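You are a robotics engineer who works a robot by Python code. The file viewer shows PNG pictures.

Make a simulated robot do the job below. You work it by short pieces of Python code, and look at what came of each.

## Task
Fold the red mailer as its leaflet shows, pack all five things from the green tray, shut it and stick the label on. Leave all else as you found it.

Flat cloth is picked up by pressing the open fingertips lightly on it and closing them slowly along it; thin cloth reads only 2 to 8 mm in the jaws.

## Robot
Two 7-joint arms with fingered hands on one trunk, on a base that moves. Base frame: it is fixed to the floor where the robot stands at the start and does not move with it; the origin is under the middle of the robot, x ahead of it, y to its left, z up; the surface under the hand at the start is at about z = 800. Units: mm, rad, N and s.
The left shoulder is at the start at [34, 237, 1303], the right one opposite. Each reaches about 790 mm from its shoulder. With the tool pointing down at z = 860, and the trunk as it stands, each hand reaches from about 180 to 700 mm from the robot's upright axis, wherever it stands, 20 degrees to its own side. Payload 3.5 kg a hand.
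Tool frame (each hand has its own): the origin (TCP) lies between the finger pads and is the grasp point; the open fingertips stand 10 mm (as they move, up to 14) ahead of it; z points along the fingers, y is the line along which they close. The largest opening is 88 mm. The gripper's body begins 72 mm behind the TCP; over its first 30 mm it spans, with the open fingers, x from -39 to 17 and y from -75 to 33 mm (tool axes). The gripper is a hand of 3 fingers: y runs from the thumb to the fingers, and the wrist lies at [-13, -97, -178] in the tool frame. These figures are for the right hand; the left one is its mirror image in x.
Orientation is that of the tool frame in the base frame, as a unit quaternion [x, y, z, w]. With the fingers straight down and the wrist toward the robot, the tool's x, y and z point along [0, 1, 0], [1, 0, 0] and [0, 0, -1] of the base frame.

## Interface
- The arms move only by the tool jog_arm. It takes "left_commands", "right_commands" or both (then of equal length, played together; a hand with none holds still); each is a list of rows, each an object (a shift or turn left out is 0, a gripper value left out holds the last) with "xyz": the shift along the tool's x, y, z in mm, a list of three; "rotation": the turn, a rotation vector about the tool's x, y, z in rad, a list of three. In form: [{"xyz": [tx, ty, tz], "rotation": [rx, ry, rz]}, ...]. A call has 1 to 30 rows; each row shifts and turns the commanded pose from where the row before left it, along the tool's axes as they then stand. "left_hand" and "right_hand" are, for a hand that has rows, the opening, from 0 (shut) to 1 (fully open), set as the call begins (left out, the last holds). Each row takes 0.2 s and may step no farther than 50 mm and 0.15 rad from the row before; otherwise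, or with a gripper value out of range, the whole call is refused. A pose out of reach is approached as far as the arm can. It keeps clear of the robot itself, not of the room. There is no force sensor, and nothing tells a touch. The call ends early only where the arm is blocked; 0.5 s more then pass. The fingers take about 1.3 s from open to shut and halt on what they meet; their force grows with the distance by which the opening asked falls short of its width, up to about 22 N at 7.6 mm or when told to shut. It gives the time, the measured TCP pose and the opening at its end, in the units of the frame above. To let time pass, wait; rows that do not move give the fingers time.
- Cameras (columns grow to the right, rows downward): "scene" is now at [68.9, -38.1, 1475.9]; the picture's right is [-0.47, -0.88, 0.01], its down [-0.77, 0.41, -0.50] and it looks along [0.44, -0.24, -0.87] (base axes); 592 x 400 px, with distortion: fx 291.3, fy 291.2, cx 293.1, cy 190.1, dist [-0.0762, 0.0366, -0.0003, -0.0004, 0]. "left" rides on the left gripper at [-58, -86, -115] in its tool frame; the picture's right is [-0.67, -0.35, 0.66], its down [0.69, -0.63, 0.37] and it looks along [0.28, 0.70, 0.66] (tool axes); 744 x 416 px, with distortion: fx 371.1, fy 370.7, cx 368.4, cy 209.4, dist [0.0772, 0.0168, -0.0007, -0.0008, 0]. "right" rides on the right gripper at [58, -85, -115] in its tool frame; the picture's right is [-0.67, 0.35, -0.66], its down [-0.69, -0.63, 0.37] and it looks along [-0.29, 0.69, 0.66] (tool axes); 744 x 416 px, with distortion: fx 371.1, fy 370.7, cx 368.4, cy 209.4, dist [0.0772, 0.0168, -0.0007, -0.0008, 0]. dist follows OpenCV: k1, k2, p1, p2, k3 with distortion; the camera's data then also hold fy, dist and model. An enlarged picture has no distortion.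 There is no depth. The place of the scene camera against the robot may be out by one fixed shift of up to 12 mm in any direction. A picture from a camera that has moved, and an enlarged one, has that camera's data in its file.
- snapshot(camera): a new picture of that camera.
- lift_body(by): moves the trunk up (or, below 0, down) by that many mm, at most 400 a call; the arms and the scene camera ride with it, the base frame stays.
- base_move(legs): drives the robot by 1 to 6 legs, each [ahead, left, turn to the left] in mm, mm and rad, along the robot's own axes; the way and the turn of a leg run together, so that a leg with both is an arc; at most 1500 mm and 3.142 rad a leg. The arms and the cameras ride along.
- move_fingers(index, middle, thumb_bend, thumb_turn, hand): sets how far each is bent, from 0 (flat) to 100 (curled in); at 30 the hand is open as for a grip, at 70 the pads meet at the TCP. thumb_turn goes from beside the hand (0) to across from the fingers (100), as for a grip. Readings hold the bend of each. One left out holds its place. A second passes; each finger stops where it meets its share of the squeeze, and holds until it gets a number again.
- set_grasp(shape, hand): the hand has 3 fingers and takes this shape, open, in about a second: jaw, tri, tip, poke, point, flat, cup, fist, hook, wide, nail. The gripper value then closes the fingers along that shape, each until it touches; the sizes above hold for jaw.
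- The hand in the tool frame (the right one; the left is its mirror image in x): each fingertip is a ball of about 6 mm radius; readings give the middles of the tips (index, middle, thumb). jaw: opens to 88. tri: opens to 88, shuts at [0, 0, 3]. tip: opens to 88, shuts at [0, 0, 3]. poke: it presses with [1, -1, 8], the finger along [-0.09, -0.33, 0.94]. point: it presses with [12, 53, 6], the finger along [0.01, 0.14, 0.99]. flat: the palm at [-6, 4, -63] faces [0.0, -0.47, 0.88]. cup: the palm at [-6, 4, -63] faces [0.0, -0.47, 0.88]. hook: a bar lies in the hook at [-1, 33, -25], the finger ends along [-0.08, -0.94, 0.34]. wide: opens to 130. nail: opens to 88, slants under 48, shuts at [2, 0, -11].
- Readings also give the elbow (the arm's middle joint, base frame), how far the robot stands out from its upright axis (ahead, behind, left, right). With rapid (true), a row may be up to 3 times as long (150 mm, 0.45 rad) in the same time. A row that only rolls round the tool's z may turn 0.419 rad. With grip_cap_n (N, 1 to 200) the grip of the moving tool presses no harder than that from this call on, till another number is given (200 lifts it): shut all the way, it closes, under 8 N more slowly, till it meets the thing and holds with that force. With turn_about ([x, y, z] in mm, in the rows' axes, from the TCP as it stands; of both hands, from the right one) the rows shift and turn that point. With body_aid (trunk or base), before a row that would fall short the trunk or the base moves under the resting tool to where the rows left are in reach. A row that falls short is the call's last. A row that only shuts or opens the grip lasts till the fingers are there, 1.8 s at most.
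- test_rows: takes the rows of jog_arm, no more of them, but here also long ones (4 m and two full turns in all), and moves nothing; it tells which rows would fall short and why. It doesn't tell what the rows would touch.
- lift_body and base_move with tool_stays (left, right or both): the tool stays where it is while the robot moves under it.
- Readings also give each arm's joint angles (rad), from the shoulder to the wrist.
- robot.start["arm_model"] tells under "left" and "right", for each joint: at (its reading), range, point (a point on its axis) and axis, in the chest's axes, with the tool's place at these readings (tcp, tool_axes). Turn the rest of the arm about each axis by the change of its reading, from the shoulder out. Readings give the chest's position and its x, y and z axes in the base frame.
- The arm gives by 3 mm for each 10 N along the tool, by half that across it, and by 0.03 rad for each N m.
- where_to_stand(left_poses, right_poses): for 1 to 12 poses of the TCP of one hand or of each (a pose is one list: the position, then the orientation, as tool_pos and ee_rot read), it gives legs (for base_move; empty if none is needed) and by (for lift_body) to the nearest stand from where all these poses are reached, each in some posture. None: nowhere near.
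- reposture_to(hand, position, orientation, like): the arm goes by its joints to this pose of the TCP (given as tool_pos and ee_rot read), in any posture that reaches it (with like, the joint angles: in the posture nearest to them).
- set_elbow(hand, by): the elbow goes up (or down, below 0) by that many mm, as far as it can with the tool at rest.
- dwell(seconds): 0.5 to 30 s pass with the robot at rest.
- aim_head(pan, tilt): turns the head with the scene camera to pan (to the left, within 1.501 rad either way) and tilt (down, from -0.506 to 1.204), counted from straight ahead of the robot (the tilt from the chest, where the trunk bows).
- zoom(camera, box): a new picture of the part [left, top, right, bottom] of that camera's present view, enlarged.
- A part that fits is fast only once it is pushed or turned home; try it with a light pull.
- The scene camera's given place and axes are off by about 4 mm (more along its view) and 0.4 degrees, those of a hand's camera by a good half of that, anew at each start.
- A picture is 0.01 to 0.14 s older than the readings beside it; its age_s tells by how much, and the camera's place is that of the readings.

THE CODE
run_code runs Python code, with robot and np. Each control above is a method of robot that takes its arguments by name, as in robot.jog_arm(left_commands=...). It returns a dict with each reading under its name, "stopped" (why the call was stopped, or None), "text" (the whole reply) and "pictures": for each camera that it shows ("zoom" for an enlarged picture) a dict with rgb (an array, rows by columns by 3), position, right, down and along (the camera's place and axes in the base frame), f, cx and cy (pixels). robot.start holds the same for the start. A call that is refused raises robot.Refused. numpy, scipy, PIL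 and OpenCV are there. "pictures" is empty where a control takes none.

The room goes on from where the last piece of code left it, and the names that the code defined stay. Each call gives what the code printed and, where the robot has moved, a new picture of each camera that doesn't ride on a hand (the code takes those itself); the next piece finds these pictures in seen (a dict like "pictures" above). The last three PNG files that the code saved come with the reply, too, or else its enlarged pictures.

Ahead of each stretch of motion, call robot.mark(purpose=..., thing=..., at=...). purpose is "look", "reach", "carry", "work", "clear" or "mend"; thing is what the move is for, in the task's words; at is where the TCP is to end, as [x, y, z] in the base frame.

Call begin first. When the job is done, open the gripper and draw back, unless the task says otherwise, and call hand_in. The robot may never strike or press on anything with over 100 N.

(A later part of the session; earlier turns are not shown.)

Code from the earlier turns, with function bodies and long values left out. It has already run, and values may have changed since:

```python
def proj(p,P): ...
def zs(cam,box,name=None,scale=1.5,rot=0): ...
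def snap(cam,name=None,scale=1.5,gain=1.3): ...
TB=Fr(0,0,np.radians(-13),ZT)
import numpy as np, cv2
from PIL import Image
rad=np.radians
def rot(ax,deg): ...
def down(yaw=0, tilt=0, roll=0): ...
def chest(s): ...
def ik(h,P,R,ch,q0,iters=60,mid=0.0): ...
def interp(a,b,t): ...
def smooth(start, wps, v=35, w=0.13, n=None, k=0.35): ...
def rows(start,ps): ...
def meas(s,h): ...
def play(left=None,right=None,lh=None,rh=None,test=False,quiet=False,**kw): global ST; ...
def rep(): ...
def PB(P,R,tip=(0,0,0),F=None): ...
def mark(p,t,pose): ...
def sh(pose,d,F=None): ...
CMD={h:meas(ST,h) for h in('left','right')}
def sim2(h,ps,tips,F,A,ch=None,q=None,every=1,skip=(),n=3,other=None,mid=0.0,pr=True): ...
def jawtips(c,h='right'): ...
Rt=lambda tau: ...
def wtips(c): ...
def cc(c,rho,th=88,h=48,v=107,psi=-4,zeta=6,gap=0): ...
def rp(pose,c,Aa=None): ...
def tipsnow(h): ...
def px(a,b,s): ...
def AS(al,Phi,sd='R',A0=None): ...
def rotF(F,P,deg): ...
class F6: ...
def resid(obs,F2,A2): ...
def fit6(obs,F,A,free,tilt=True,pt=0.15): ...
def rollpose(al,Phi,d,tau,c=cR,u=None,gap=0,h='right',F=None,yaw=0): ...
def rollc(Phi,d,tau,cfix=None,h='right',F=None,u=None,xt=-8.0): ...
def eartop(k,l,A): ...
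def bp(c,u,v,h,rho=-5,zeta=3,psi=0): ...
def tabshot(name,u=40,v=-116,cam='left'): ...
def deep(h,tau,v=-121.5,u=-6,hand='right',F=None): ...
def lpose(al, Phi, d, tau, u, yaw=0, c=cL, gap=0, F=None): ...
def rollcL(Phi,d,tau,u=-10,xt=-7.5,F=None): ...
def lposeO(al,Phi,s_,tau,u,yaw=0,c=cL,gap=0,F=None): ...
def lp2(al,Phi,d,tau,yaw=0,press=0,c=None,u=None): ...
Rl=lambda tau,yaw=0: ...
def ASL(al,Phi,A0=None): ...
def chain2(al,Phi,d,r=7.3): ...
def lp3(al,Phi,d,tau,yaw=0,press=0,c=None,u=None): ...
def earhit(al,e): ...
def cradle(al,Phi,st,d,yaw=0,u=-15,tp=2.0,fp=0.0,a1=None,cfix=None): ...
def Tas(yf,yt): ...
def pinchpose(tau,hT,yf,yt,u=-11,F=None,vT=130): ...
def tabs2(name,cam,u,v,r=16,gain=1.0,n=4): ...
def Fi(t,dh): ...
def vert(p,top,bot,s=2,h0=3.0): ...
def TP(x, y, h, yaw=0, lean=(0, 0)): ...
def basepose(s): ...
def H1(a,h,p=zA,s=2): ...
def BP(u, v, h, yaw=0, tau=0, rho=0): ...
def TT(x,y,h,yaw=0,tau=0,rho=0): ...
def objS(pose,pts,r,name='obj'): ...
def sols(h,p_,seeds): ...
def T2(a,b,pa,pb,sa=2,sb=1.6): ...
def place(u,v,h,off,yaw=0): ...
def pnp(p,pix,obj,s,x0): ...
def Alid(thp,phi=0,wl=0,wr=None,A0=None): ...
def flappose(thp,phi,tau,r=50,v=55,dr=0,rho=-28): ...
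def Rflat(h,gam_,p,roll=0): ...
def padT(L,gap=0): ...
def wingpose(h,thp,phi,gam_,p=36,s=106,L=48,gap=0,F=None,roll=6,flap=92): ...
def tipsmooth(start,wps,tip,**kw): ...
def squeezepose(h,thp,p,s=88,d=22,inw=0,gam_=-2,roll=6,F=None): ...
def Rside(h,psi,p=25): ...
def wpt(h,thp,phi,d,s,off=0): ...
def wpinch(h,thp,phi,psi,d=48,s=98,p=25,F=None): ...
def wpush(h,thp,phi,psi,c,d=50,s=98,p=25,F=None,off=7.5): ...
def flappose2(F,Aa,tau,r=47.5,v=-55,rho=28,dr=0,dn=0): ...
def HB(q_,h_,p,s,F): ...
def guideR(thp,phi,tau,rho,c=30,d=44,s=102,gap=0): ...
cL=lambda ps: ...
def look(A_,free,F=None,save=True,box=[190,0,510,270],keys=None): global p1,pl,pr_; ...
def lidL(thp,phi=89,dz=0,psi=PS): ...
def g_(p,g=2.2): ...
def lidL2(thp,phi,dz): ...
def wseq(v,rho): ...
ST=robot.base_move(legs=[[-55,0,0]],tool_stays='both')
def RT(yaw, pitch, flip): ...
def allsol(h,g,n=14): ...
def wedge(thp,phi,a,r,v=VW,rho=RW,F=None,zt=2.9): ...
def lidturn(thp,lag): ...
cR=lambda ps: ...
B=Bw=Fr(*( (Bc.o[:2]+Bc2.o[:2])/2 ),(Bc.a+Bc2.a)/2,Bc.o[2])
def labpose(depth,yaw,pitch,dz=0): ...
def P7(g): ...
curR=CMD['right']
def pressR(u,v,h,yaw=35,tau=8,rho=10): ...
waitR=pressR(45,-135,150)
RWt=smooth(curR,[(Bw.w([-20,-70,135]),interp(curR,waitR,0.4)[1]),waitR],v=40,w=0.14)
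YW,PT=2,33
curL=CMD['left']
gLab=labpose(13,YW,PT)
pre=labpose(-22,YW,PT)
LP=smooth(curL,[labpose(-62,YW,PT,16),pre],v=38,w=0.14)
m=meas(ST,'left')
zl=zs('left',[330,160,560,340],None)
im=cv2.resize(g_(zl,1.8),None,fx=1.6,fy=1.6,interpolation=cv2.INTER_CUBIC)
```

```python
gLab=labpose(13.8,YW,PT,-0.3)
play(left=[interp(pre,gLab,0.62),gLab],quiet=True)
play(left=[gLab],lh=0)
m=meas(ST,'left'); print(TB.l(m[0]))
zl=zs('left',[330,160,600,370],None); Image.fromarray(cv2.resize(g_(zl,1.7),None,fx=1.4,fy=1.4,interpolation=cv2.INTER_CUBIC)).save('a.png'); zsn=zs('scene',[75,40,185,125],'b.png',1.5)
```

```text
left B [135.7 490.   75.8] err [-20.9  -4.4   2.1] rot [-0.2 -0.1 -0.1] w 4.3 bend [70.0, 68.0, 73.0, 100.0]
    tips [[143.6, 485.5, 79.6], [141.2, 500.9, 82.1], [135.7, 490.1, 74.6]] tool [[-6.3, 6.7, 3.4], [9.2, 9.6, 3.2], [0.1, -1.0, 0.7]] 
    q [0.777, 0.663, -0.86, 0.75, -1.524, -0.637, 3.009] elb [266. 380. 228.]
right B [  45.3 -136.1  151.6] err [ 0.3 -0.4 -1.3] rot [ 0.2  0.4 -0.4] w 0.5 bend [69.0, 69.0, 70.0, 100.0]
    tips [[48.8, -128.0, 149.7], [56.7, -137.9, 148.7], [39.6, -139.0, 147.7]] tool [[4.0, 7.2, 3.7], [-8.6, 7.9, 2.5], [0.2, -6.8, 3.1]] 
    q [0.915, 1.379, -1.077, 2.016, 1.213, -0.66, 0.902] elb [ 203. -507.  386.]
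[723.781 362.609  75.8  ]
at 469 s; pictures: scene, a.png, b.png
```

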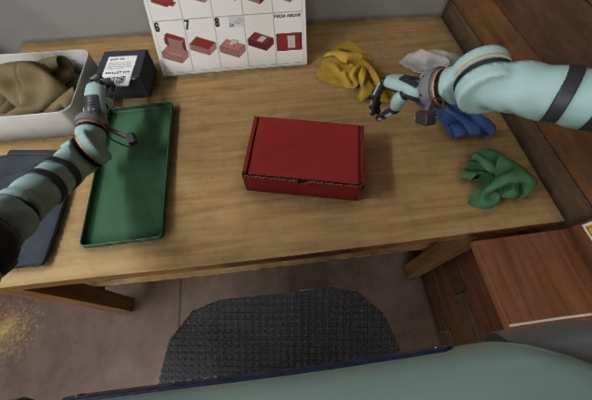

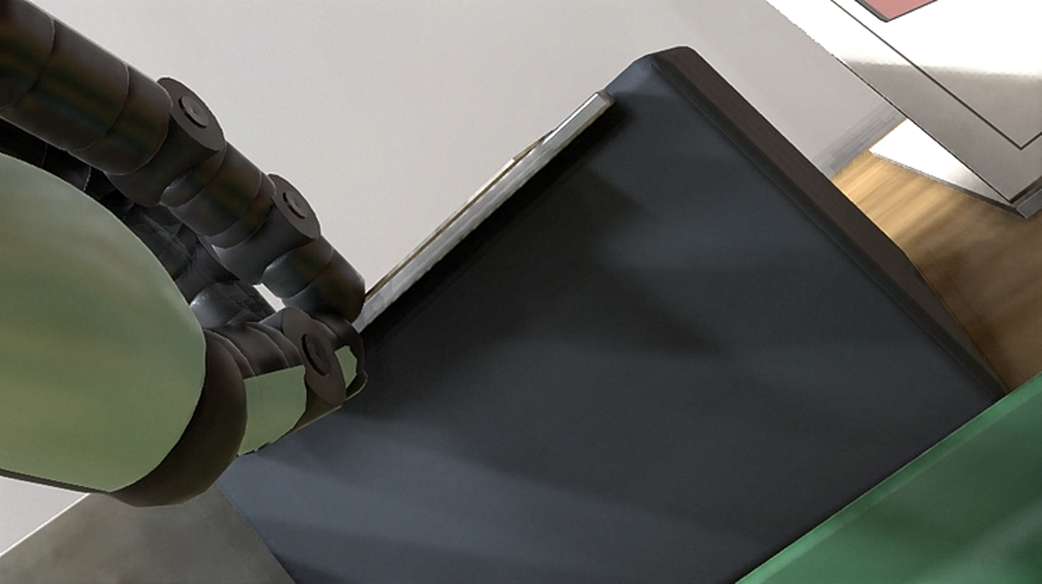

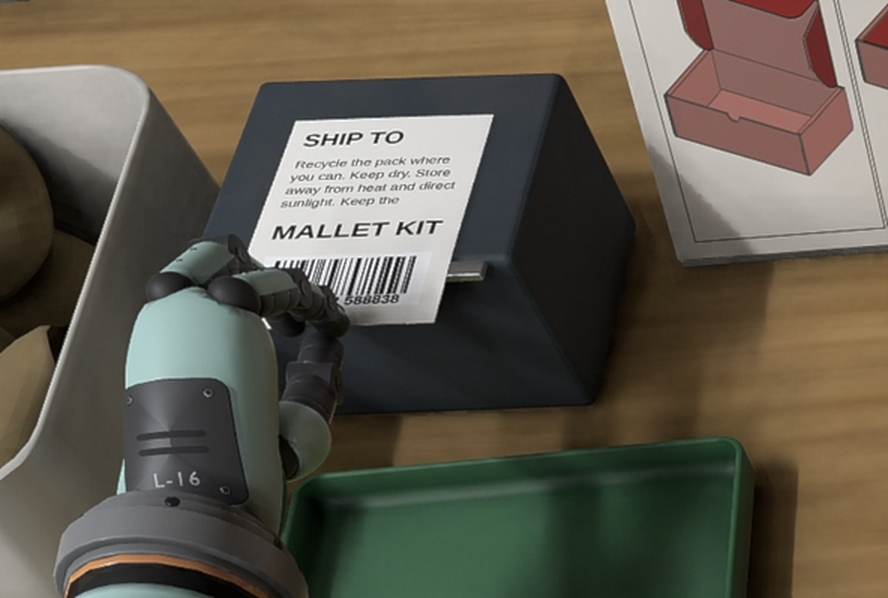

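```python
print(ST['text'][:1500]); print(ST['stopped'])
ch=chest(ST); qn=np.array(ST['left_joint angles'])
for dx,dz in ((0,0),(0,-50),(0,-80),(0,-110),(50,0)):
    c_=(ch[0]+TB.R@np.array([dx,0,dz]),ch[1])
    for pitch,yaw in ((33,2),(33,9),(33,15)):
        g=labpose(13.8,yaw,pitch); q,e,r,pts=ik('left',g[0],g[1],c_,qn,iters=100)
        g2=PB([-35,-20,118],RT(yaw+3,25,False),[0,0,3],Bw); q2,e2,r2,pts2=ik('left',g2[0],g2[1],c_,np.array([0.12,-0.08,-0.92,1.51,-1.76,-0.91,2.09]),iters=100)
        print((dx,dz),(pitch,yaw),q.round(2),'e%.0f'%e,'elb h%.0f'%TB.l(pts[3])[2],'|',q2.round(2),'e%.0f'%e2,TB.l(pts2[3]).round(0))
```

```text
time_s: 469.2
left_tool_pos: [786.8, 190.5, 873.8]
left_ee_rot: [0.678, 0.559, 0.302, 0.37]
left_width: 4.3
left_shape: wide
left_bend: [70.0, 68.0, 73.0, 100.0]
left_fingertips: [[-6.3, 6.7, 3.4], [9.2, 9.6, 3.2], [0.1, -1.0, 0.7]]
left_joint angles: [0.777, 0.663, -0.86, 0.75, -1.524, -0.637, 3.009]
left_elbow: [345.0, 310.3, 1026.3]
right_tool_pos: [438.6, -337.6, 949.6]
right_ee_rot: [0.638, 0.762, 0.11, -0.025]
right_width: 0.5
right_shape: jaw
right_bend: [69.0, 69.0, 70.0, 100.0]
right_fingertips: [[4.0, 7.2, 3.7], [-8.6, 7.9, 2.5], [0.2, -6.8, 3.1]]
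right_joint angles: [0.915, 1.379, -1.077, 2.016, 1.213, -0.66, 0.902]
right_elbow: [83.6, -539.5, 1184.5]
left joints allow a turn about the tool's z of: [0.0, -2.793]
trunk travel left (down, up): [-278.0, 177.0]
robot x, y, heading: [13.7, -3.6, -0.227]
stands out: [726.0, 264.0, 449.0, 575.0]
chest position: [11.6, -4.0, 1203.1]
chest axes: [[0.9706, -0.2245, -0.0862], [0.2254, 0.9743, 0.0005], [0.0838, -0.0199, 0.9963]]
head pan, tilt: [-0.12, 1.0]
None
(0, 0) (33, 2) [ 0.85  0.63 -0.96  0.65 -1.41 -0.64  2.97] e12 elb h239 | [ 0.08 -0.19 -0.86  1.51 -1.69 -0.88  1.9 ] e0 [ 67. 162. 111.]
(0, 0) (33, 9) [ 0.87  0.5  -0.78  0.49 -1.54 -0.66  2.97] e0 elb h231 | [ 0.07 -0.28 -0.84  1.42 -1.73 -1.02  1.95] e0 [ 64. 136. 119.]
(0, 0) (33, 15) [ 0.87  0.46 -0.71  0.5  -1.38 -0.71  2.76] e0 elb h227 | [ 0.07 -0.36 -0.82  1.33 -1.76 -1.14  2.  ] e0 [ 64. 114. 128.]
(0, -50) (33, 2) [ 0.83  0.7  -0.81  0.81 -1.45 -0.52  2.85] e0 elb h197 | [ 0.04 -0.24 -0.84  1.67 -1.6  -0.77  1.64] e0 [ 55. 148.  65.]
(0, -50) (33, 9) [ 0.79  0.62 -0.65  0.85 -1.24 -0.55  2.5 ] e0 elb h181 | [ 0.03 -0.32 -0.84  1.58 -1.67 -0.92  1.72] e0 [ 54. 126.  73.]
(0, -50) (33, 15) [ 0.78  0.56 -0.57  0.86 -1.11 -0.63  2.31] e0 elb h172 | [ 0.06 -0.37 -0.85  1.5  -1.67 -1.09  1.78] e0 [ 61. 111.  80.]
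(0, -80) (33, 2) [ 0.8   0.74 -0.72  0.94 -1.3  -0.45  2.61] e0 elb h171 | [ 0.01 -0.29 -0.83  1.75 -1.54 -0.72  1.47] e0 [ 49. 135.  40.]
(0, -80) (33, 9) [ 0.77  0.67 -0.6   0.98 -1.05 -0.52  2.26] e0 elb h155 | [ 0.01 -0.36 -0.84  1.66 -1.63 -0.87  1.58] e0 [ 49. 116.  47.]
(0, -80) (33, 15) [ 0.76  0.6  -0.53  0.99 -0.94 -0.63  2.1 ] e0 elb h145 | [ 0.09 -0.37 -0.88  1.58 -1.57 -1.09  1.65] e0 [ 66. 111.  50.]
(0, -110) (33, 2) [ 0.79  0.78 -0.66  1.05 -1.1  -0.4   2.35] e0 elb h146 | [-0.01 -0.34 -0.82  1.82 -1.46 -0.67  1.3 ] e0 [ 45. 120.  16.]
(0, -110) (33, 9) [ 0.77  0.71 -0.58  1.09 -0.85 -0.53  2.06] e0 elb h133 | [ 0.04 -0.37 -0.86  1.73 -1.52 -0.88  1.44] e0 [ 55. 111.  20.]
(0, -110) (33, 15) [ 0.76  0.65 -0.52  1.09 -0.76 -0.65  1.95] e0 elb h123 | [ 0.13 -0.37 -0.9   1.66 -1.46 -1.13  1.53] e0 [ 77. 110.  21.]
(50, 0) (33, 2) [ 0.66  0.71 -0.78  0.94 -1.44 -0.63  2.84] e0 elb h218 | [-0.05 -0.16 -0.96  1.61 -1.73 -0.93  1.9 ] e0 [ 79. 171. 109.]
(50, 0) (33, 9) [ 0.62  0.64 -0.66  0.98 -1.27 -0.66  2.56] e0 elb h202 | [-0.07 -0.25 -0.95  1.52 -1.76 -1.07  1.94] e0 [ 75. 145. 117.]
(50, 0) (33, 15) [ 0.61  0.57 -0.57  0.99 -1.16 -0.73  2.39] e0 elb h192 | [-0.08 -0.33 -0.94  1.43 -1.79 -1.19  1.99] e0 [ 74. 123. 126.]
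at 469 s; pictures: none, as the robot has not moved
```

```python
YW,PT=6,33
gLab=labpose(13.5,YW,PT,-0.5)
mark('mend','label (arm fell short; trunk lower, pinch again)',gLab)
ST=robot.lift_body(by=-55,tool_stays='both'); print(ST['stopped'])
CMD['left']=meas(ST,'left'); CMD['right']=meas(ST,'right'); print(TB.l(CMD['left'][0]),Bw.l(CMD['right'][0]),ST['left_joint angles'])
play(left=[CMD['left']],lh=(33-13)/131)
P=[interp(CMD['left'],gLab,0.55),gLab]
play(left=P,test=True)
```

```text
None
[723.047 363.568  76.5  ] [  43.923 -135.578  151.6  ] [0.679, 0.799, -0.613, 1.164, -1.201, -0.485, 2.454]
left B [134.6 490.7  74.2] err [-0.2 -0.1 -2.3] rot [-0.1  0.  -0. ] w 19.1 bend [61.0, 61.0, 62.0, 100.0]
    tips [[146.2, 488.6, 86.1], [143.3, 501.7, 85.5], [128.8, 488.8, 58.8]] tool [[-4.9, 15.8, 2.5], [8.5, 15.5, 3.1], [-0.4, -16.2, 3.3]] 
    q [0.679, 0.799, -0.614, 1.162, -1.204, -0.485, 2.456] elb [250. 420. 170.]
right B [  44.  -135.4  151.1] err [ 0.   0.1 -0.5] rot [0. 0. 0.] w 0.5 bend [69.0, 69.0, 70.0, 100.0]
    tips [[47.6, -127.4, 149.2], [55.4, -137.3, 148.2], [38.3, -138.4, 147.2]] tool [[4.0, 7.2, 3.7], [-8.6, 7.9, 2.5], [0.2, -6.8, 3.1]] 
    q [1.037, 1.52, -1.016, 2.14, 1.37, -0.735, 0.93] elb [ 206. -516.  367.]
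every row is in reach
left fingertips at the last pose, as now bent (base frame): [[818.0, 179.0, 881.0], [820.0, 193.0, 882.0], [802.0, 186.0, 855.0]]
at 472 s; pictures: scene
```

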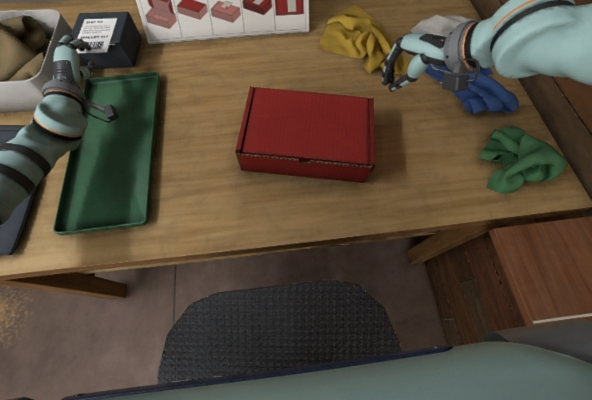

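```python
CMD['left']=meas(ST,'left')
mark('reach','label',gLab)
play(left=[interp(CMD['left'],gLab,0.6),gLab],quiet=True)
m=meas(ST,'left'); e=TB.l(m[0])-TB.l(gLab[0]); print(e)
if np.linalg.norm(e)<3:
    play(left=[gLab],lh=0)
else: rep()
zl=zs('left',[330,160,600,370],None); Image.fromarray(cv2.resize(g_(zl,1.7),None,fx=1.4,fy=1.4,interpolation=cv2.INTER_CUBIC)).save('a.png'); zsn=zs('scene',[45,0,155,85],'b.png',1.5)
```

```text
[1.818 0.72  1.175]
left B [157.4 494.7  75.6] err [1.  0.5 2.1] rot [ 0.4 -0.2  0.1] w 4.4 bend [66.0, 65.0, 72.0, 100.0]
    tips [[167.5, 492.8, 81.5], [162.4, 507.1, 83.3], [156.9, 494.2, 73.1]] tool [[-4.9, 9.9, 4.4], [10.3, 11.1, 3.1], [-0.3, -2.4, 0.8]] 
    q [0.749, 0.717, -0.602, 1.044, -1.168, -0.518, 2.389] elb [268. 397. 168.]
right B [  44.4 -138.1  151.2] err [ 0.4 -2.6 -0.4] rot [-0.  -0.1  0.1] w 0.5 bend [69.0, 69.0, 70.0, 100.0]
    tips [[47.9, -130.1, 149.3], [55.8, -140.0, 148.3], [38.7, -141.1, 147.3]] tool [[4.0, 7.2, 3.7], [-8.6, 7.9, 2.5], [0.2, -6.8, 3.1]] 
    q [1.037, 1.52, -1.018, 2.14, 1.368, -0.735, 0.929] elb [ 206. -516.  367.]
at 474 s; pictures: scene, a.png, b.png
```

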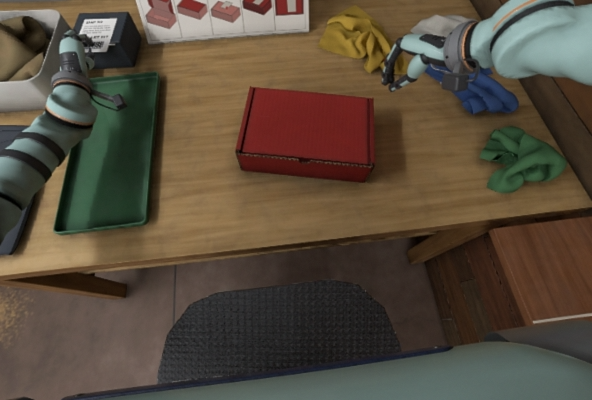

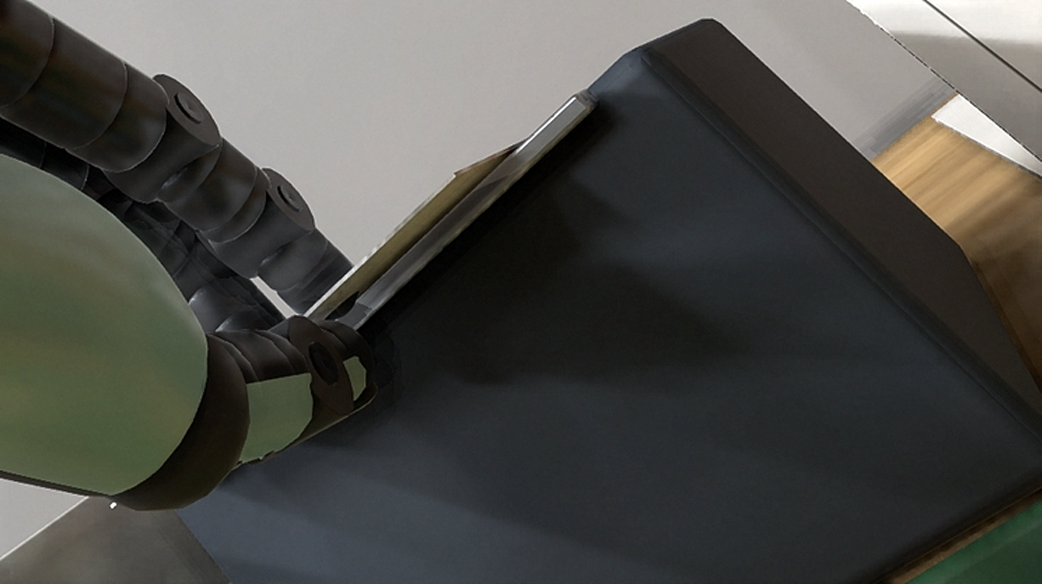

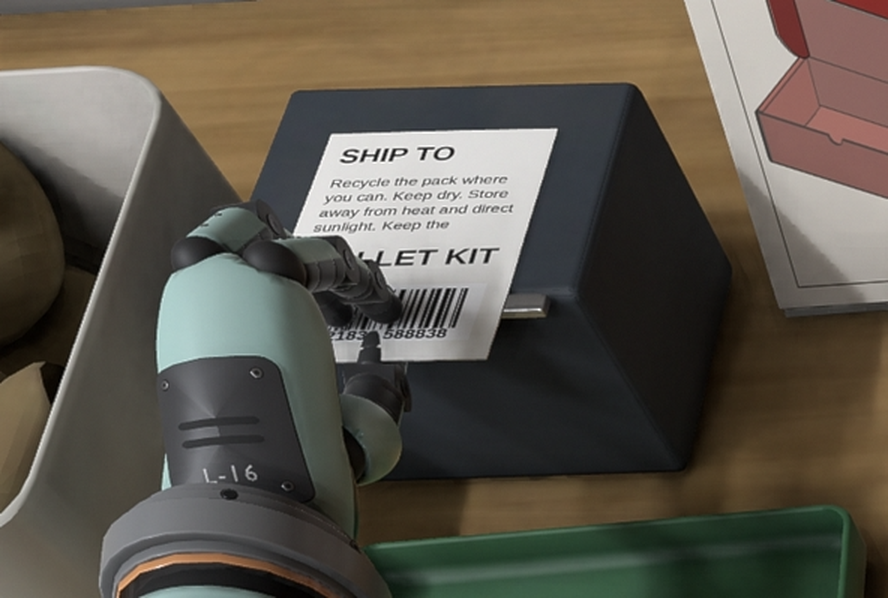

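```python
c0=CMD['left']
def lsh(p,d): return sh(p,d,TB)
P=[lsh(c0,[0,0,4]),lsh(c0,[-0.5,0,9]),lsh(c0,[-1,0,15])]
mark('work','label (peel it off the dispenser)',P[-1])
play(left=P)
m=meas(ST,'left'); print(TB.l(m[0]))
zl=zs('left',[300,130,620,390],None); Image.fromarray(cv2.resize(g_(zl,1.7),None,fx=1.4,fy=1.4,interpolation=cv2.INTER_CUBIC)).save('a.png'); zsn=zs('scene',[45,0,155,85],'b.png',1.5)
```

```text
left B [155.1 494.1  89.7] err [-0.3  0.2  1.2] rot [0.3 0.  0.1] w 1.2 bend [70.0, 69.0, 71.0, 100.0]
    tips [[162.5, 490.8, 93.4], [158.0, 504.0, 94.3], [154.4, 494.8, 88.0]] tool [[-5.5, 6.4, 3.0], [8.5, 7.0, 2.4], [0.8, -1.7, 0.6]] 
    q [0.738, 0.742, -0.583, 1.108, -1.058, -0.508, 2.271] elb [262. 402. 171.]
right B [  44.3 -137.8  151.3] err [ 0.4 -2.2 -0.3] rot [0. 0. 0.] w 0.5 bend [69.0, 69.0, 70.0, 100.0]
    tips [[47.9, -129.8, 149.4], [55.8, -139.7, 148.4], [38.7, -140.8, 147.4]] tool [[4.0, 7.2, 3.7], [-8.6, 7.9, 2.5], [0.2, -6.8, 3.1]] 
    q [1.037, 1.52, -1.018, 2.14, 1.368, -0.735, 0.929] elb [ 206. -516.  367.]
[743.599 362.566  89.7  ]
at 475 s; pictures: scene, a.png, b.png
```

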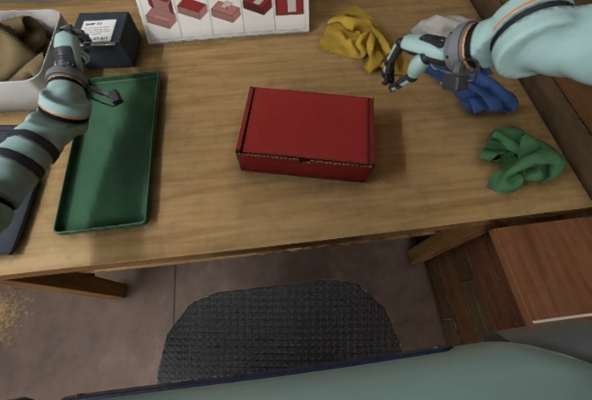

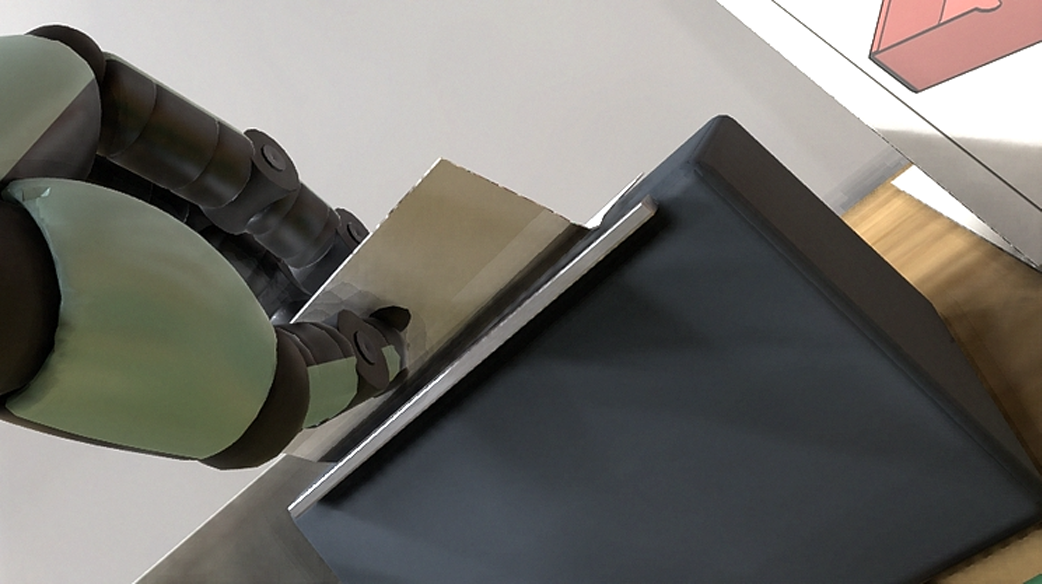

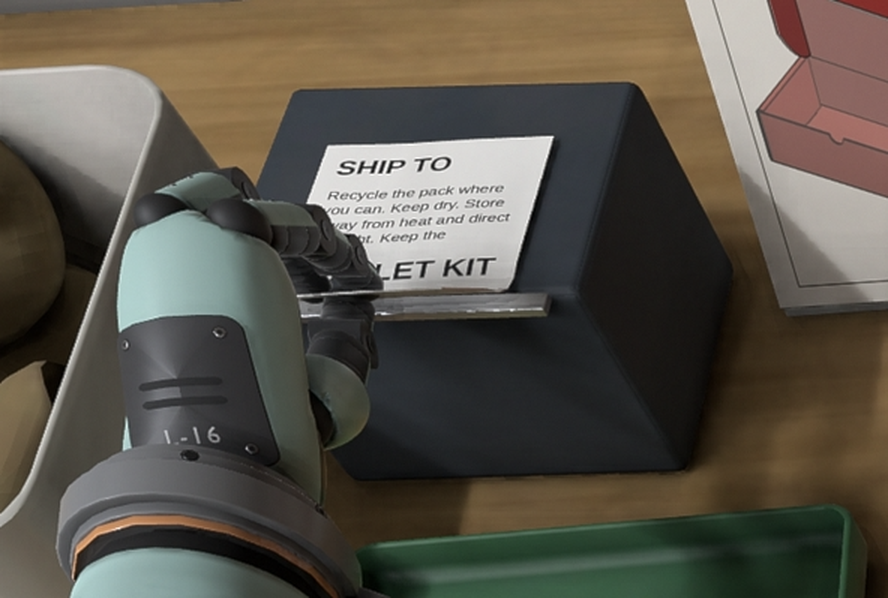

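```python
c0=CMD['left']
g1=labpose(8,YW,27,75)
P=smooth(c0,[g1],v=20,w=0.1); print(len(P))
play(left=P)
m=meas(ST,'left'); print(TB.l(m[0]))
pl=snap('left','a.png',1.3,1.5); zsn=zs('scene',[25,0,175,110],'b.png',1.5); pr_=snap('right','c.png',1.3)
```

```text
5
left B [152.5 493.7 149.7] err [1.7 0.4 0.9] rot [-0.1  0.1  0.2] w 0.0 bend [71.0, 68.0, 71.0, 100.0]
    tips [[158.6, 489.5, 153.0], [154.8, 503.4, 154.8], [152.6, 494.7, 149.7]] tool [[-5.9, 5.0, 2.5], [8.5, 7.0, 2.4], [0.9, 0.2, 0.4]] 
    q [0.724, 0.805, -0.538, 1.26, -0.965, -0.565, 2.192] elb [256. 420. 182.]
right B [  44.7 -137.7  151.2] err [ 0.8 -2.1 -0.4] rot [0. 0. 0.] w 0.5 bend [69.0, 69.0, 70.0, 100.0]
    tips [[48.3, -129.6, 149.3], [56.1, -139.5, 148.3], [39.0, -140.6, 147.3]] tool [[4.0, 7.2, 3.7], [-8.6, 7.9, 2.5], [0.2, -6.8, 3.1]] 
    q [1.038, 1.522, -1.016, 2.14, 1.37, -0.737, 0.93] elb [ 206. -516.  367.]
[740.908 362.663 149.7  ]
at 477 s; pictures: scene, a.png, b.png, c.png
```

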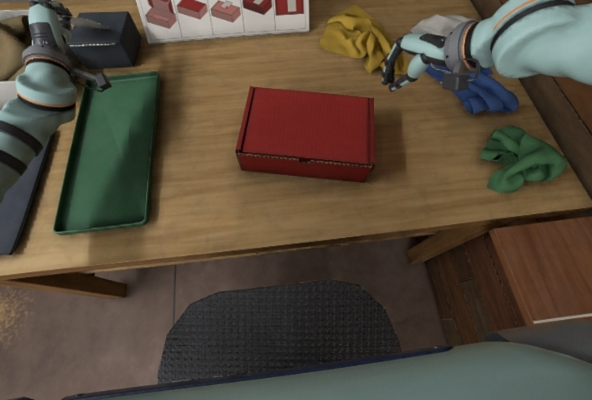

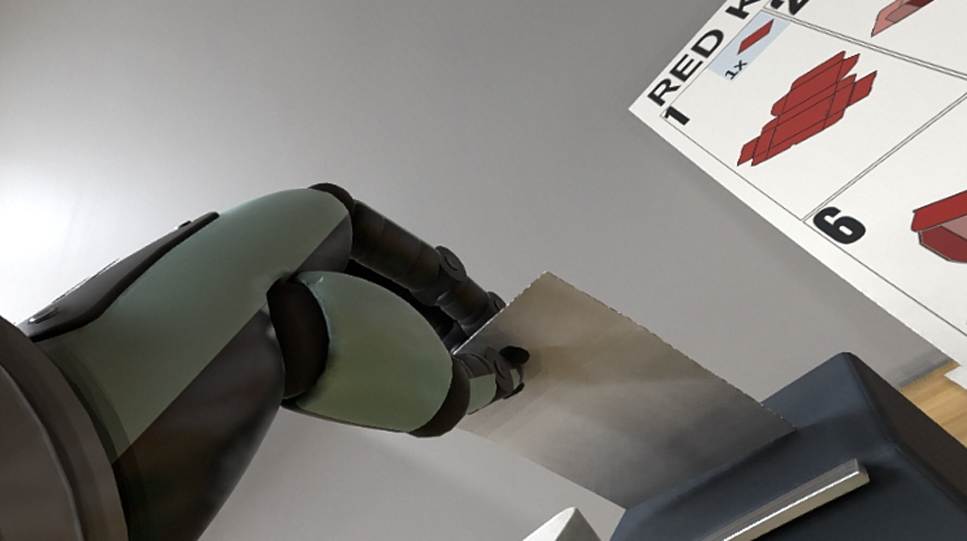

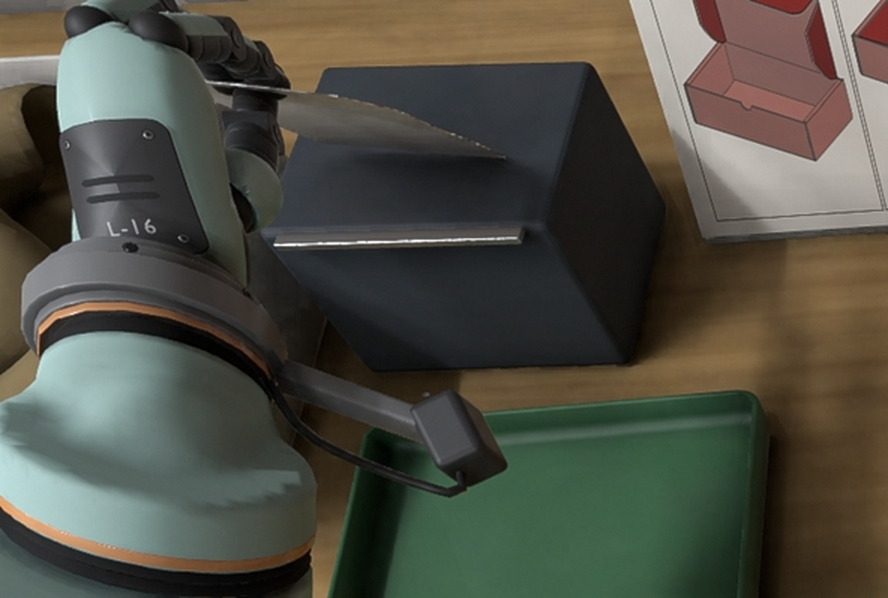

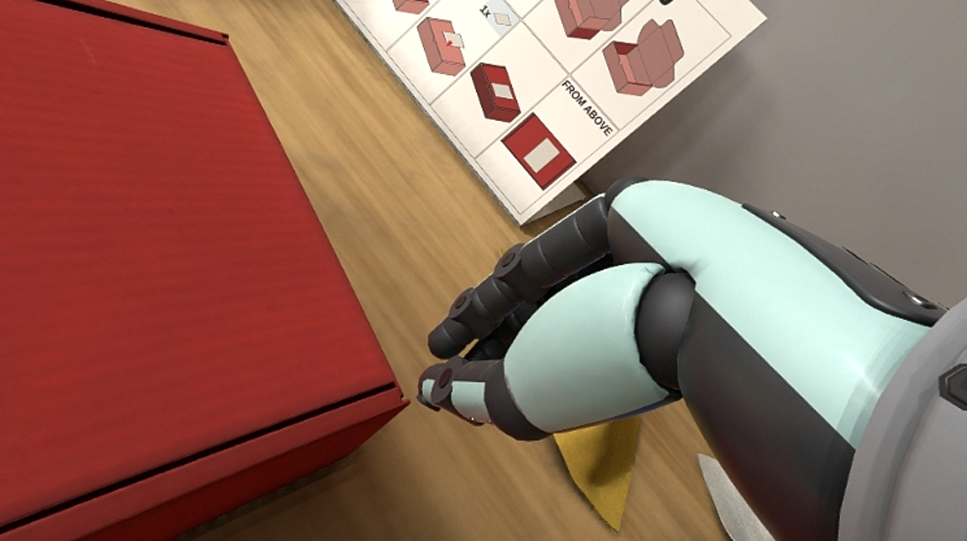

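```python
c0=CMD['left']
g1=labpose(0,YW,19,105); g2=PB([640,270,195],RT(YW-3,14,False),[0,0,2.8],TB)
P=smooth(c0,[g1,g2],v=30,w=0.1); print(len(P))
s=robot.test_rows(left_commands=rows(c0,P)); print(s['text'].split('\n')[0])
if 'every' in s['text']:
    mark('carry','label',g2)
    play(left=P)
    m=meas(ST,'left'); print(TB.l(m[0]))
    pl=snap('left','a.png',1.3,1.5); zsn=zs('scene',[50,0,220,125],'b.png',1.5)
```

```text
7
every row is in reach
left B [ 70.3 381.6 197. ] err [-0.4  0.5  1.3] rot [0.  0.2 0.4] w 1.0 bend [70.0, 70.0, 74.0, 100.0]
    tips [[75.7, 379.1, 201.4], [71.9, 391.9, 202.9], [70.5, 382.6, 197.1]] tool [[-3.8, 5.4, 3.3], [9.5, 6.8, 2.7], [0.9, 0.2, 0.4]] 
    q [0.468, 0.752, -0.471, 1.787, -1.016, -0.841, 2.086] elb [195. 425. 136.]
right B [  44.6 -137.8  151.1] err [ 0.7 -2.2 -0.5] rot [0. 0. 0.] w 0.5 bend [69.0, 69.0, 70.0, 100.0]
    tips [[48.2, -129.7, 149.2], [56.1, -139.6, 148.2], [39.0, -140.8, 147.2]] tool [[4.0, 7.2, 3.7], [-8.6, 7.9, 2.5], [0.2, -6.8, 3.1]] 
    q [1.038, 1.52, -1.016, 2.14, 1.372, -0.737, 0.929] elb [ 206. -516.  367.]
[636.994 270.423 197.   ]
at 479 s; pictures: scene, a.png, b.png
```

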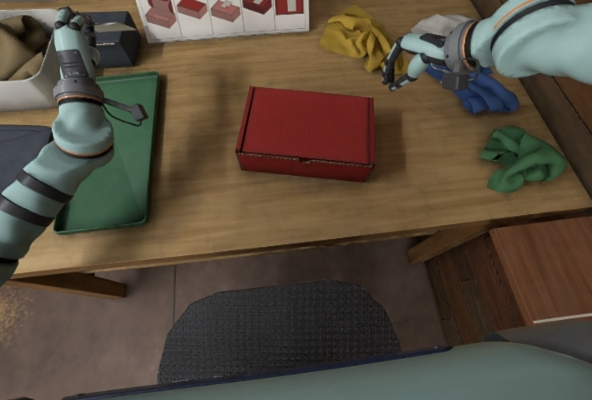

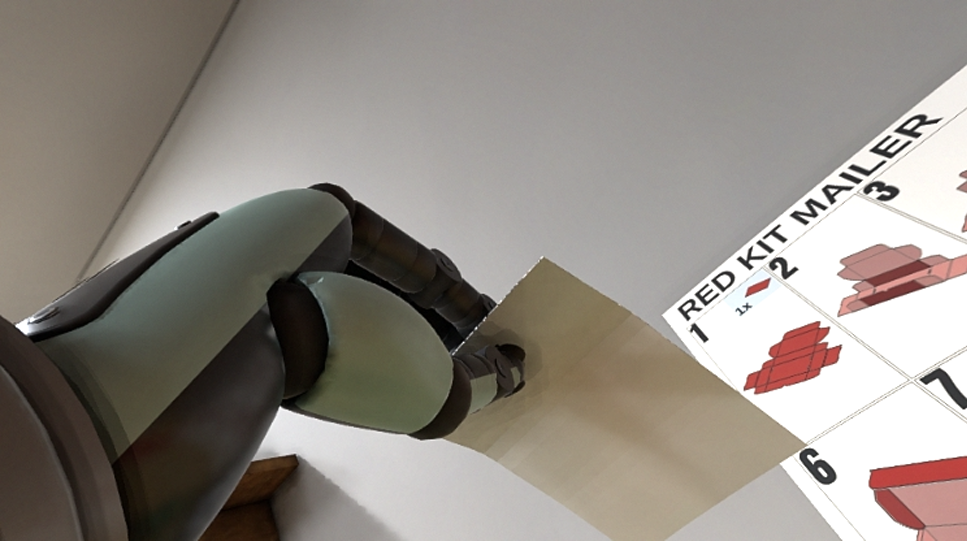

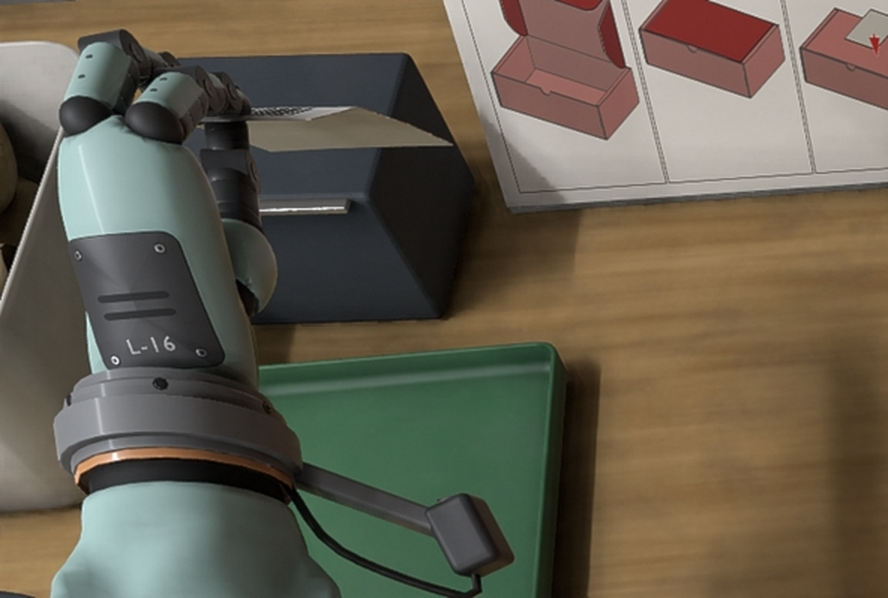

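```python
zs2=zs('scene',[80,5,145,50],None); Image.fromarray(cv2.resize(g_(zs2,1.5),None,fx=2,fy=2,interpolation=cv2.INTER_CUBIC)).save('a.png')
zl2=zs('left',[330,185,640,416],None); Image.fromarray(cv2.resize(g_(zl2,1.4),None,fx=1.5,fy=1.5,interpolation=cv2.INTER_CUBIC)).save('b.png')
print(zs2['rgb'].shape,zl2['rgb'].shape)
```

```text
(399, 592, 3) (417, 744, 3)
at 479 s; pictures: a.png, b.png
```

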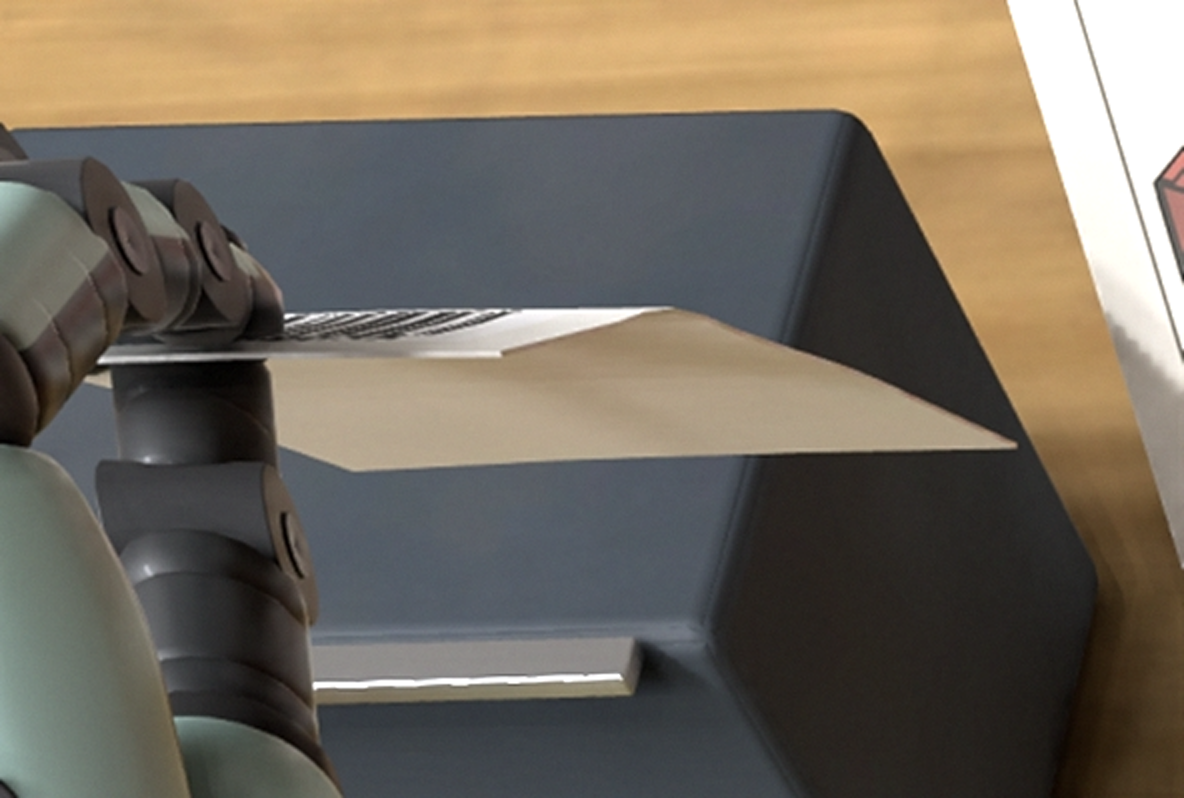

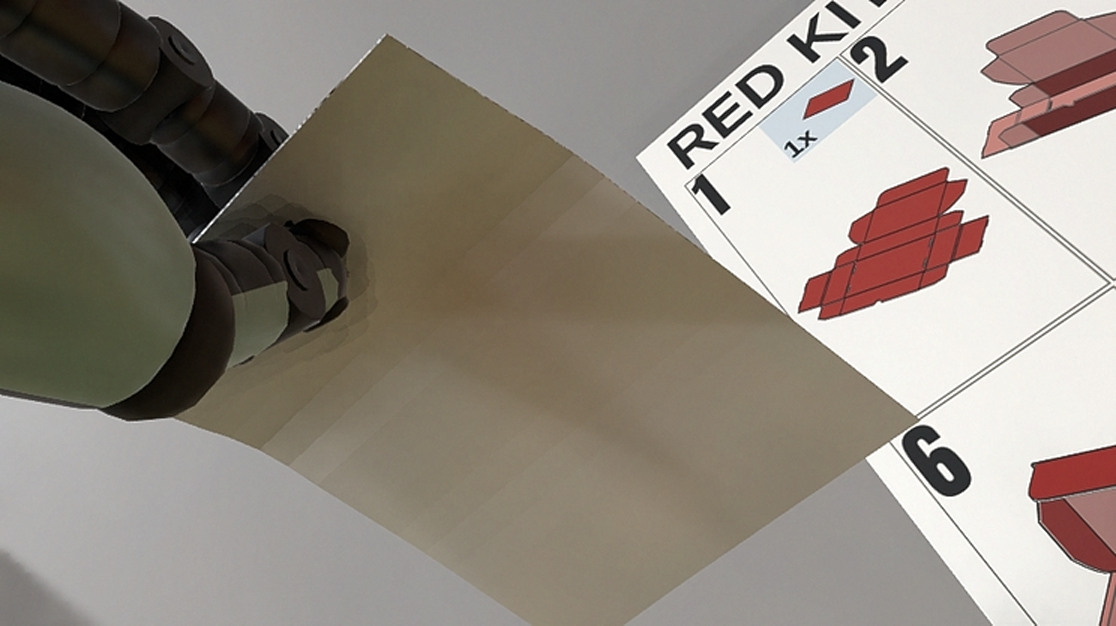

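```python
mL=meas(ST,'left'); LC_={}
for k,(a_,b_) in {'nr':((501,355),(388,34)),'kr':((674,308),(574,155)),'fr':((1018,446),(919,417)),'fl':((353,471),(575.5,660.4))}.items():
    r=T2(a_,b_,zs2,zl2,2,1.5); LC_[k]=np.array(r[0]); print(k,r,'tool',(mL[1].T@(TB.w(r[0])-mL[0])).round(1))
for a_,b_ in (('nr','kr'),('kr','fr'),('fr','fl'),('nr','fr')):
    d=LC_[b_]-LC_[a_]; print(a_,b_,round(np.linalg.norm(d),1),'yaw %.1f pitch %.1f'%(np.degrees(np.arctan2(d[1],d[0])),np.degrees(np.arcsin(-d[2]/np.linalg.norm(d)))))
z=TB.R.T@mL[1][:,2]; print('tool yaw',np.degrees(np.arctan2(z[1],z[0])),'pitch',np.degrees(np.arcsin(-z[2])),TB.l(mL[0]))
```

```text
nr ([626.5, 234.6, 203.9], 0.4) tool [-35.1   3.6 -13.9]
kr ([659.9, 233.0, 185.3], 0.2) tool [-38.7  -6.2  22.9]
fr ([711.9, 229.3, 132.0], 0.2) tool [-45.6 -45.2  86. ]
fl ([716.2, 306.3, 130.6], 0.2) tool [ 31.  -44.5  95. ]
nr kr 38.3 yaw -2.7 pitch 29.1
kr fr 74.6 yaw -4.1 pitch 45.6
fr fl 77.1 yaw 86.8 pitch 1.0
nr fr 111.8 yaw -3.6 pitch 40.0
tool yaw 3.4154482658224126 pitch 14.185160041920778 [636.994 270.423 197.   ]
at 479 s; pictures: none, as the robot has not moved
```

```python
UT,VT,HL=3.5,-20.0,76.7
FEc=mL[1].T@(TB.w((LC_['fr']+LC_['fl'])/2)-mL[0])     # far edge centre, tool frame
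NEc=mL[1].T@(TB.w(LC_['nr']+[2.2,38.2,0])-mL[0]); print(FEc,NEc)
dyaw=Bw.a-(TB.a+rad(-3.4)); Rz=rot([0,0,1],np.degrees(dyaw)); Rh=Rz@mL[1]
def farAt(u,v,h,R=Rh): return (Bw.w([u,v,h])-R@FEc,R)
hov=farAt(UT+56.5,VT,HL+14); touch=farAt(UT+56.5,VT,HL)
print(Bw.l(hov[0]),Bw.l(touch[0]))
vax=Bw.R@np.array([0,1,0.])
def layp(dpitch,h_tcp,reach):
    R=rot(vax,dpitch)@Rh; p=Bw.l(touch[0]); return (Bw.w([UT+56.5-reach,p[1],h_tcp]),R)
lay=[layp(1,132,85),layp(3,122,91.5),layp(6,113,96)]
tipsL=[[-3.8,5.4,3.3],[9.5,6.8,2.7],[0.9,0.2,0.4]]; Acl=Alid(179.5,88,87,87)
c0=CMD['left']; dL=c0[0]-mL[0]
mid=(TB.w([520,60,190]),interp(mL,hov,0.6)[1])
LCar=smooth(mL,[mid,sh(hov,[0,30,12]),hov],v=40,w=0.1); print(len(LCar))
qL,oL=sim2('left',LCar+[touch]+lay,tipsL,Bw,Acl,every=3)
print('open'); _,oLo=sim2('left',lay[-1:],jawtips(26,'left'),Bw,Acl,q=qL)
play(left=LCar+[touch]+lay,test=True)
for yaw,tau,rho in ((35,8,10),(55,0,3),(75,0,3),(90,0,0),(60,-10,5)):
    for u in (46,10):
        g=pressR(u,VT,HL+5.5,yaw,tau,rho); print((yaw,tau,rho,u),end=' '); sim2('right',[g],jawtips(14),Bw,Acl,other=oL[-1],n=1)
```

```text
[ -7.271 -44.876  90.522] [ 2.873  4.691 -9.581]
[-17.076 -21.951 156.4  ] [-17.076 -21.951 142.4  ]
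12
0 [ 0.46  0.72 -0.5   1.83 -1.   -0.87  2.03] e0/0 elb [194. 418. 127.] wr [429. 253. 146.] [('table:fore', 88), ('table:wrist', 94), ('table:cam', 114)] 
3 [ 0.43  0.55 -0.64  1.99 -0.98 -1.02  1.84] e0/0 elb [186. 374.  94.] wr [375. 163. 143.] [('outL:cam', 47), ('topL:cam', 48), ('front:cam', 48)] 
6 [ 0.43  0.34 -0.83  2.01 -1.07 -1.14  1.74] e0/0 elb [182. 311.  68.] wr [323.  71. 137.] [('front:cam', 48), ('lid:cam', 56), ('flap:cam', 56)] 
9 [ 0.46  0.09 -1.    1.82 -1.2  -1.24  1.76] e0/0 elb [180. 234.  59.] wr [286. -26. 121.] [('front:cam', 54), ('table:fore', 56), ('front:flange', 63)] 
12 [ 0.47 -0.04 -1.07  1.61 -1.29 -1.31  1.9 ] e0/0 elb [174. 194.  61.] wr [272. -75.  92.] [('table:wrist', 40), ('table:fore', 44), ('lid:thumb1', 45)] 
15 [ 0.39 -0.03 -1.09  1.65 -1.24 -1.3   1.84] e0/0 elb [152. 199.  53.] wr [250. -70.  83.] [('front:thumb1', 22), ('lid:thumb2', 22), ('flap:thumb2', 22)] 
open
0 [ 0.39 -0.03 -1.09  1.65 -1.24 -1.3   1.84] e0/0 elb [152. 199.  53.] wr [250. -70.  83.] [('lid:thumb2', 15), ('flap:thumb2', 15), ('lid:thumbT', 17)] 
every row is in reach
left fingertips at the last pose, as now bent (base frame): [[419.0, -207.0, 916.0], [424.0, -193.0, 917.0], [417.0, -201.0, 911.0]]
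(35, 8, 10, 46) 0 [ 1.05  1.07 -1.09  2.    1.01 -0.96  1.26] e0/0 elb [ 288. -449.  278.] wr [ 435. -204.  243.] [('lid:thumbT', -3)] ('cam', 'index1', 18)
(35, 8, 10, 10) 0 [ 1.01  1.09 -1.09  2.14  0.94 -1.04  1.39] e0/0 elb [ 279. -456.  274.] wr [ 399. -197.  243.] [('lid:thumbT', -3)] ('thumb1', 'index2', 5)
(55, 0, 3, 46) 0 [ 1.19  1.04 -1.16  1.86  1.43 -0.97  0.68] e0/0 elb [ 310. -433.  301.] wr [ 472. -199.  262.] [('lid:middleT', -2)] ('cam', 'index1', 36)
(55, 0, 3, 10) 0 [ 1.16  1.07 -1.16  2.01  1.33 -1.01  0.83] e0/0 elb [ 301. -442.  299.] wr [ 437. -191.  262.] [('lid:middleT', -2)] ('thumb1', 'index2', 11)
(75, 0, 3, 46) 0 [ 1.23  1.02 -1.18  1.72  1.83 -0.94  0.04] e0/0 elb [ 317. -427.  306.] wr [ 504. -213.  262.] [('lid:middleT', -2)] ('thumb1', 'indexT', 50)
(75, 0, 3, 10) 0 [ 1.21  1.07 -1.19  1.88  1.71 -0.92  0.18] e0/0 elb [ 306. -438.  307.] wr [ 469. -206.  262.] [('lid:middleT', -2)] ('thumb1', 'indexT', 18)
(90, 0, 0, 46) 0 [ 1.23  0.99 -1.15  1.64  2.03 -1.04 -0.32] e0/0 elb [ 322. -419.  301.] wr [ 520. -214.  263.] [('lid:thumbT', -2)] ('thumb1', 'indexT', 53)
(90, 0, 0, 10) 0 [ 1.22  1.04 -1.18  1.81  1.93 -0.98 -0.2 ] e0/0 elb [ 312. -432.  306.] wr [ 485. -207.  263.] [('lid:thumbT', -2)] ('thumb1', 'indexT', 21)
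(60, -10, 5, 46) 0 [ 1.3   0.97 -1.21  1.71  1.72 -1.14  0.53] e0/0 elb [ 332. -409.  313.] wr [ 506. -184.  275.] [('lid:middleT', -3)] ('thumb1', 'indexT', 50)
(60, -10, 5, 10) 0 [ 1.28  1.01 -1.21  1.87  1.64 -1.15  0.67] e0/0 elb [ 324. -420.  313.] wr [ 471. -176.  275.] [('lid:middleT', -4)] ('thumb2', 'indexT', 16)
at 479 s; pictures: scene
```

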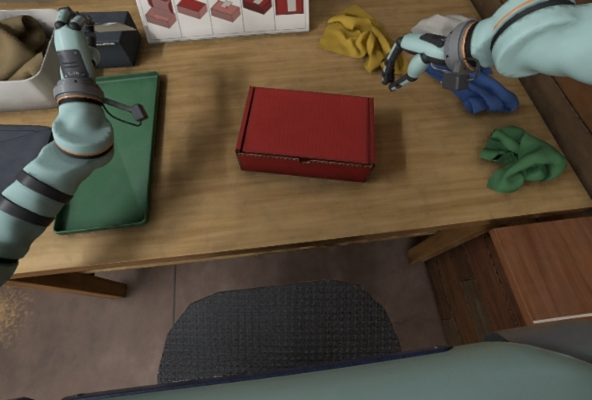

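```python
cLL=lambda ps:[(p[0]+dL,p[1]) for p in ps]
mark('carry','label',hov)
play(left=cLL(LCar))
mL2=meas(ST,'left'); print(Bw.l(mL2[0]),Bw.l(hov[0]))
zs2=zs('scene',[230,60,390,190],None); pr_=snap('right'); pl=snap('left')
def drawT(p,s,g=1.4):
    im=cv2.resize(g_(p,g),None,fx=s,fy=s,interpolation=cv2.INTER_CUBIC)
    Q=Bw.w([[UT+56.5,VT-38.3,HL],[UT+56.5,VT+38.3,HL],[UT-56.5,VT+38.3,HL],[UT-56.5,VT-38.3,HL]])
    for a,b in zip(Q,np.roll(Q,-1,0)):
        uv=(proj(p,np.linspace(a,b,8))+0.5)*s-0.5
        if np.abs(uv).max()<6000: cv2.polylines(im,[(uv*16).astype(np.int32)],False,(0,255,255),1,cv2.LINE_AA,4)
    return im
Image.fromarray(drawT(zs2,1.8)).save('a.png'); Image.fromarray(drawT(pr_,1.4)).save('b.png'); Image.fromarray(drawT(pl,1.4)).save('c.png')
```

```text
left B [-13.1 -23.2 155.6] err [ 3.6 -0.7  0.5] rot [0.3 0.  0.2] w 1.3 bend [70.0, 70.0, 73.0, 100.0]
    tips [[-8.1, -28.9, 160.8], [-10.7, -14.3, 160.7], [-12.1, -23.4, 154.6]] tool [[-6.3, 6.1, 2.9], [8.5, 5.7, 2.1], [-0.4, -0.7, 1.2]] 
    q [0.504, -0.024, -1.077, 1.653, -1.229, -1.332, 1.852] elb [185. 192.  68.]
right B [  44.7 -138.5  151. ] err [ 0.8 -2.9 -0.6] rot [0. 0. 0.] w 0.5 bend [69.0, 69.0, 70.0, 100.0]
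    tips [[48.3, -130.4, 149.1], [56.2, -140.3, 148.1], [39.1, -141.5, 147.1]] tool [[4.0, 7.2, 3.7], [-8.6, 7.9, 2.5], [0.2, -6.8, 3.1]] 
    q [1.04, 1.518, -1.016, 2.14, 1.372, -0.74, 0.93] elb [ 205. -516.  365.]
[-13.117 -23.164 155.6  ] [-17.076 -21.951 156.4  ]
at 482 s; pictures: scene, a.png, b.png, c.png
```

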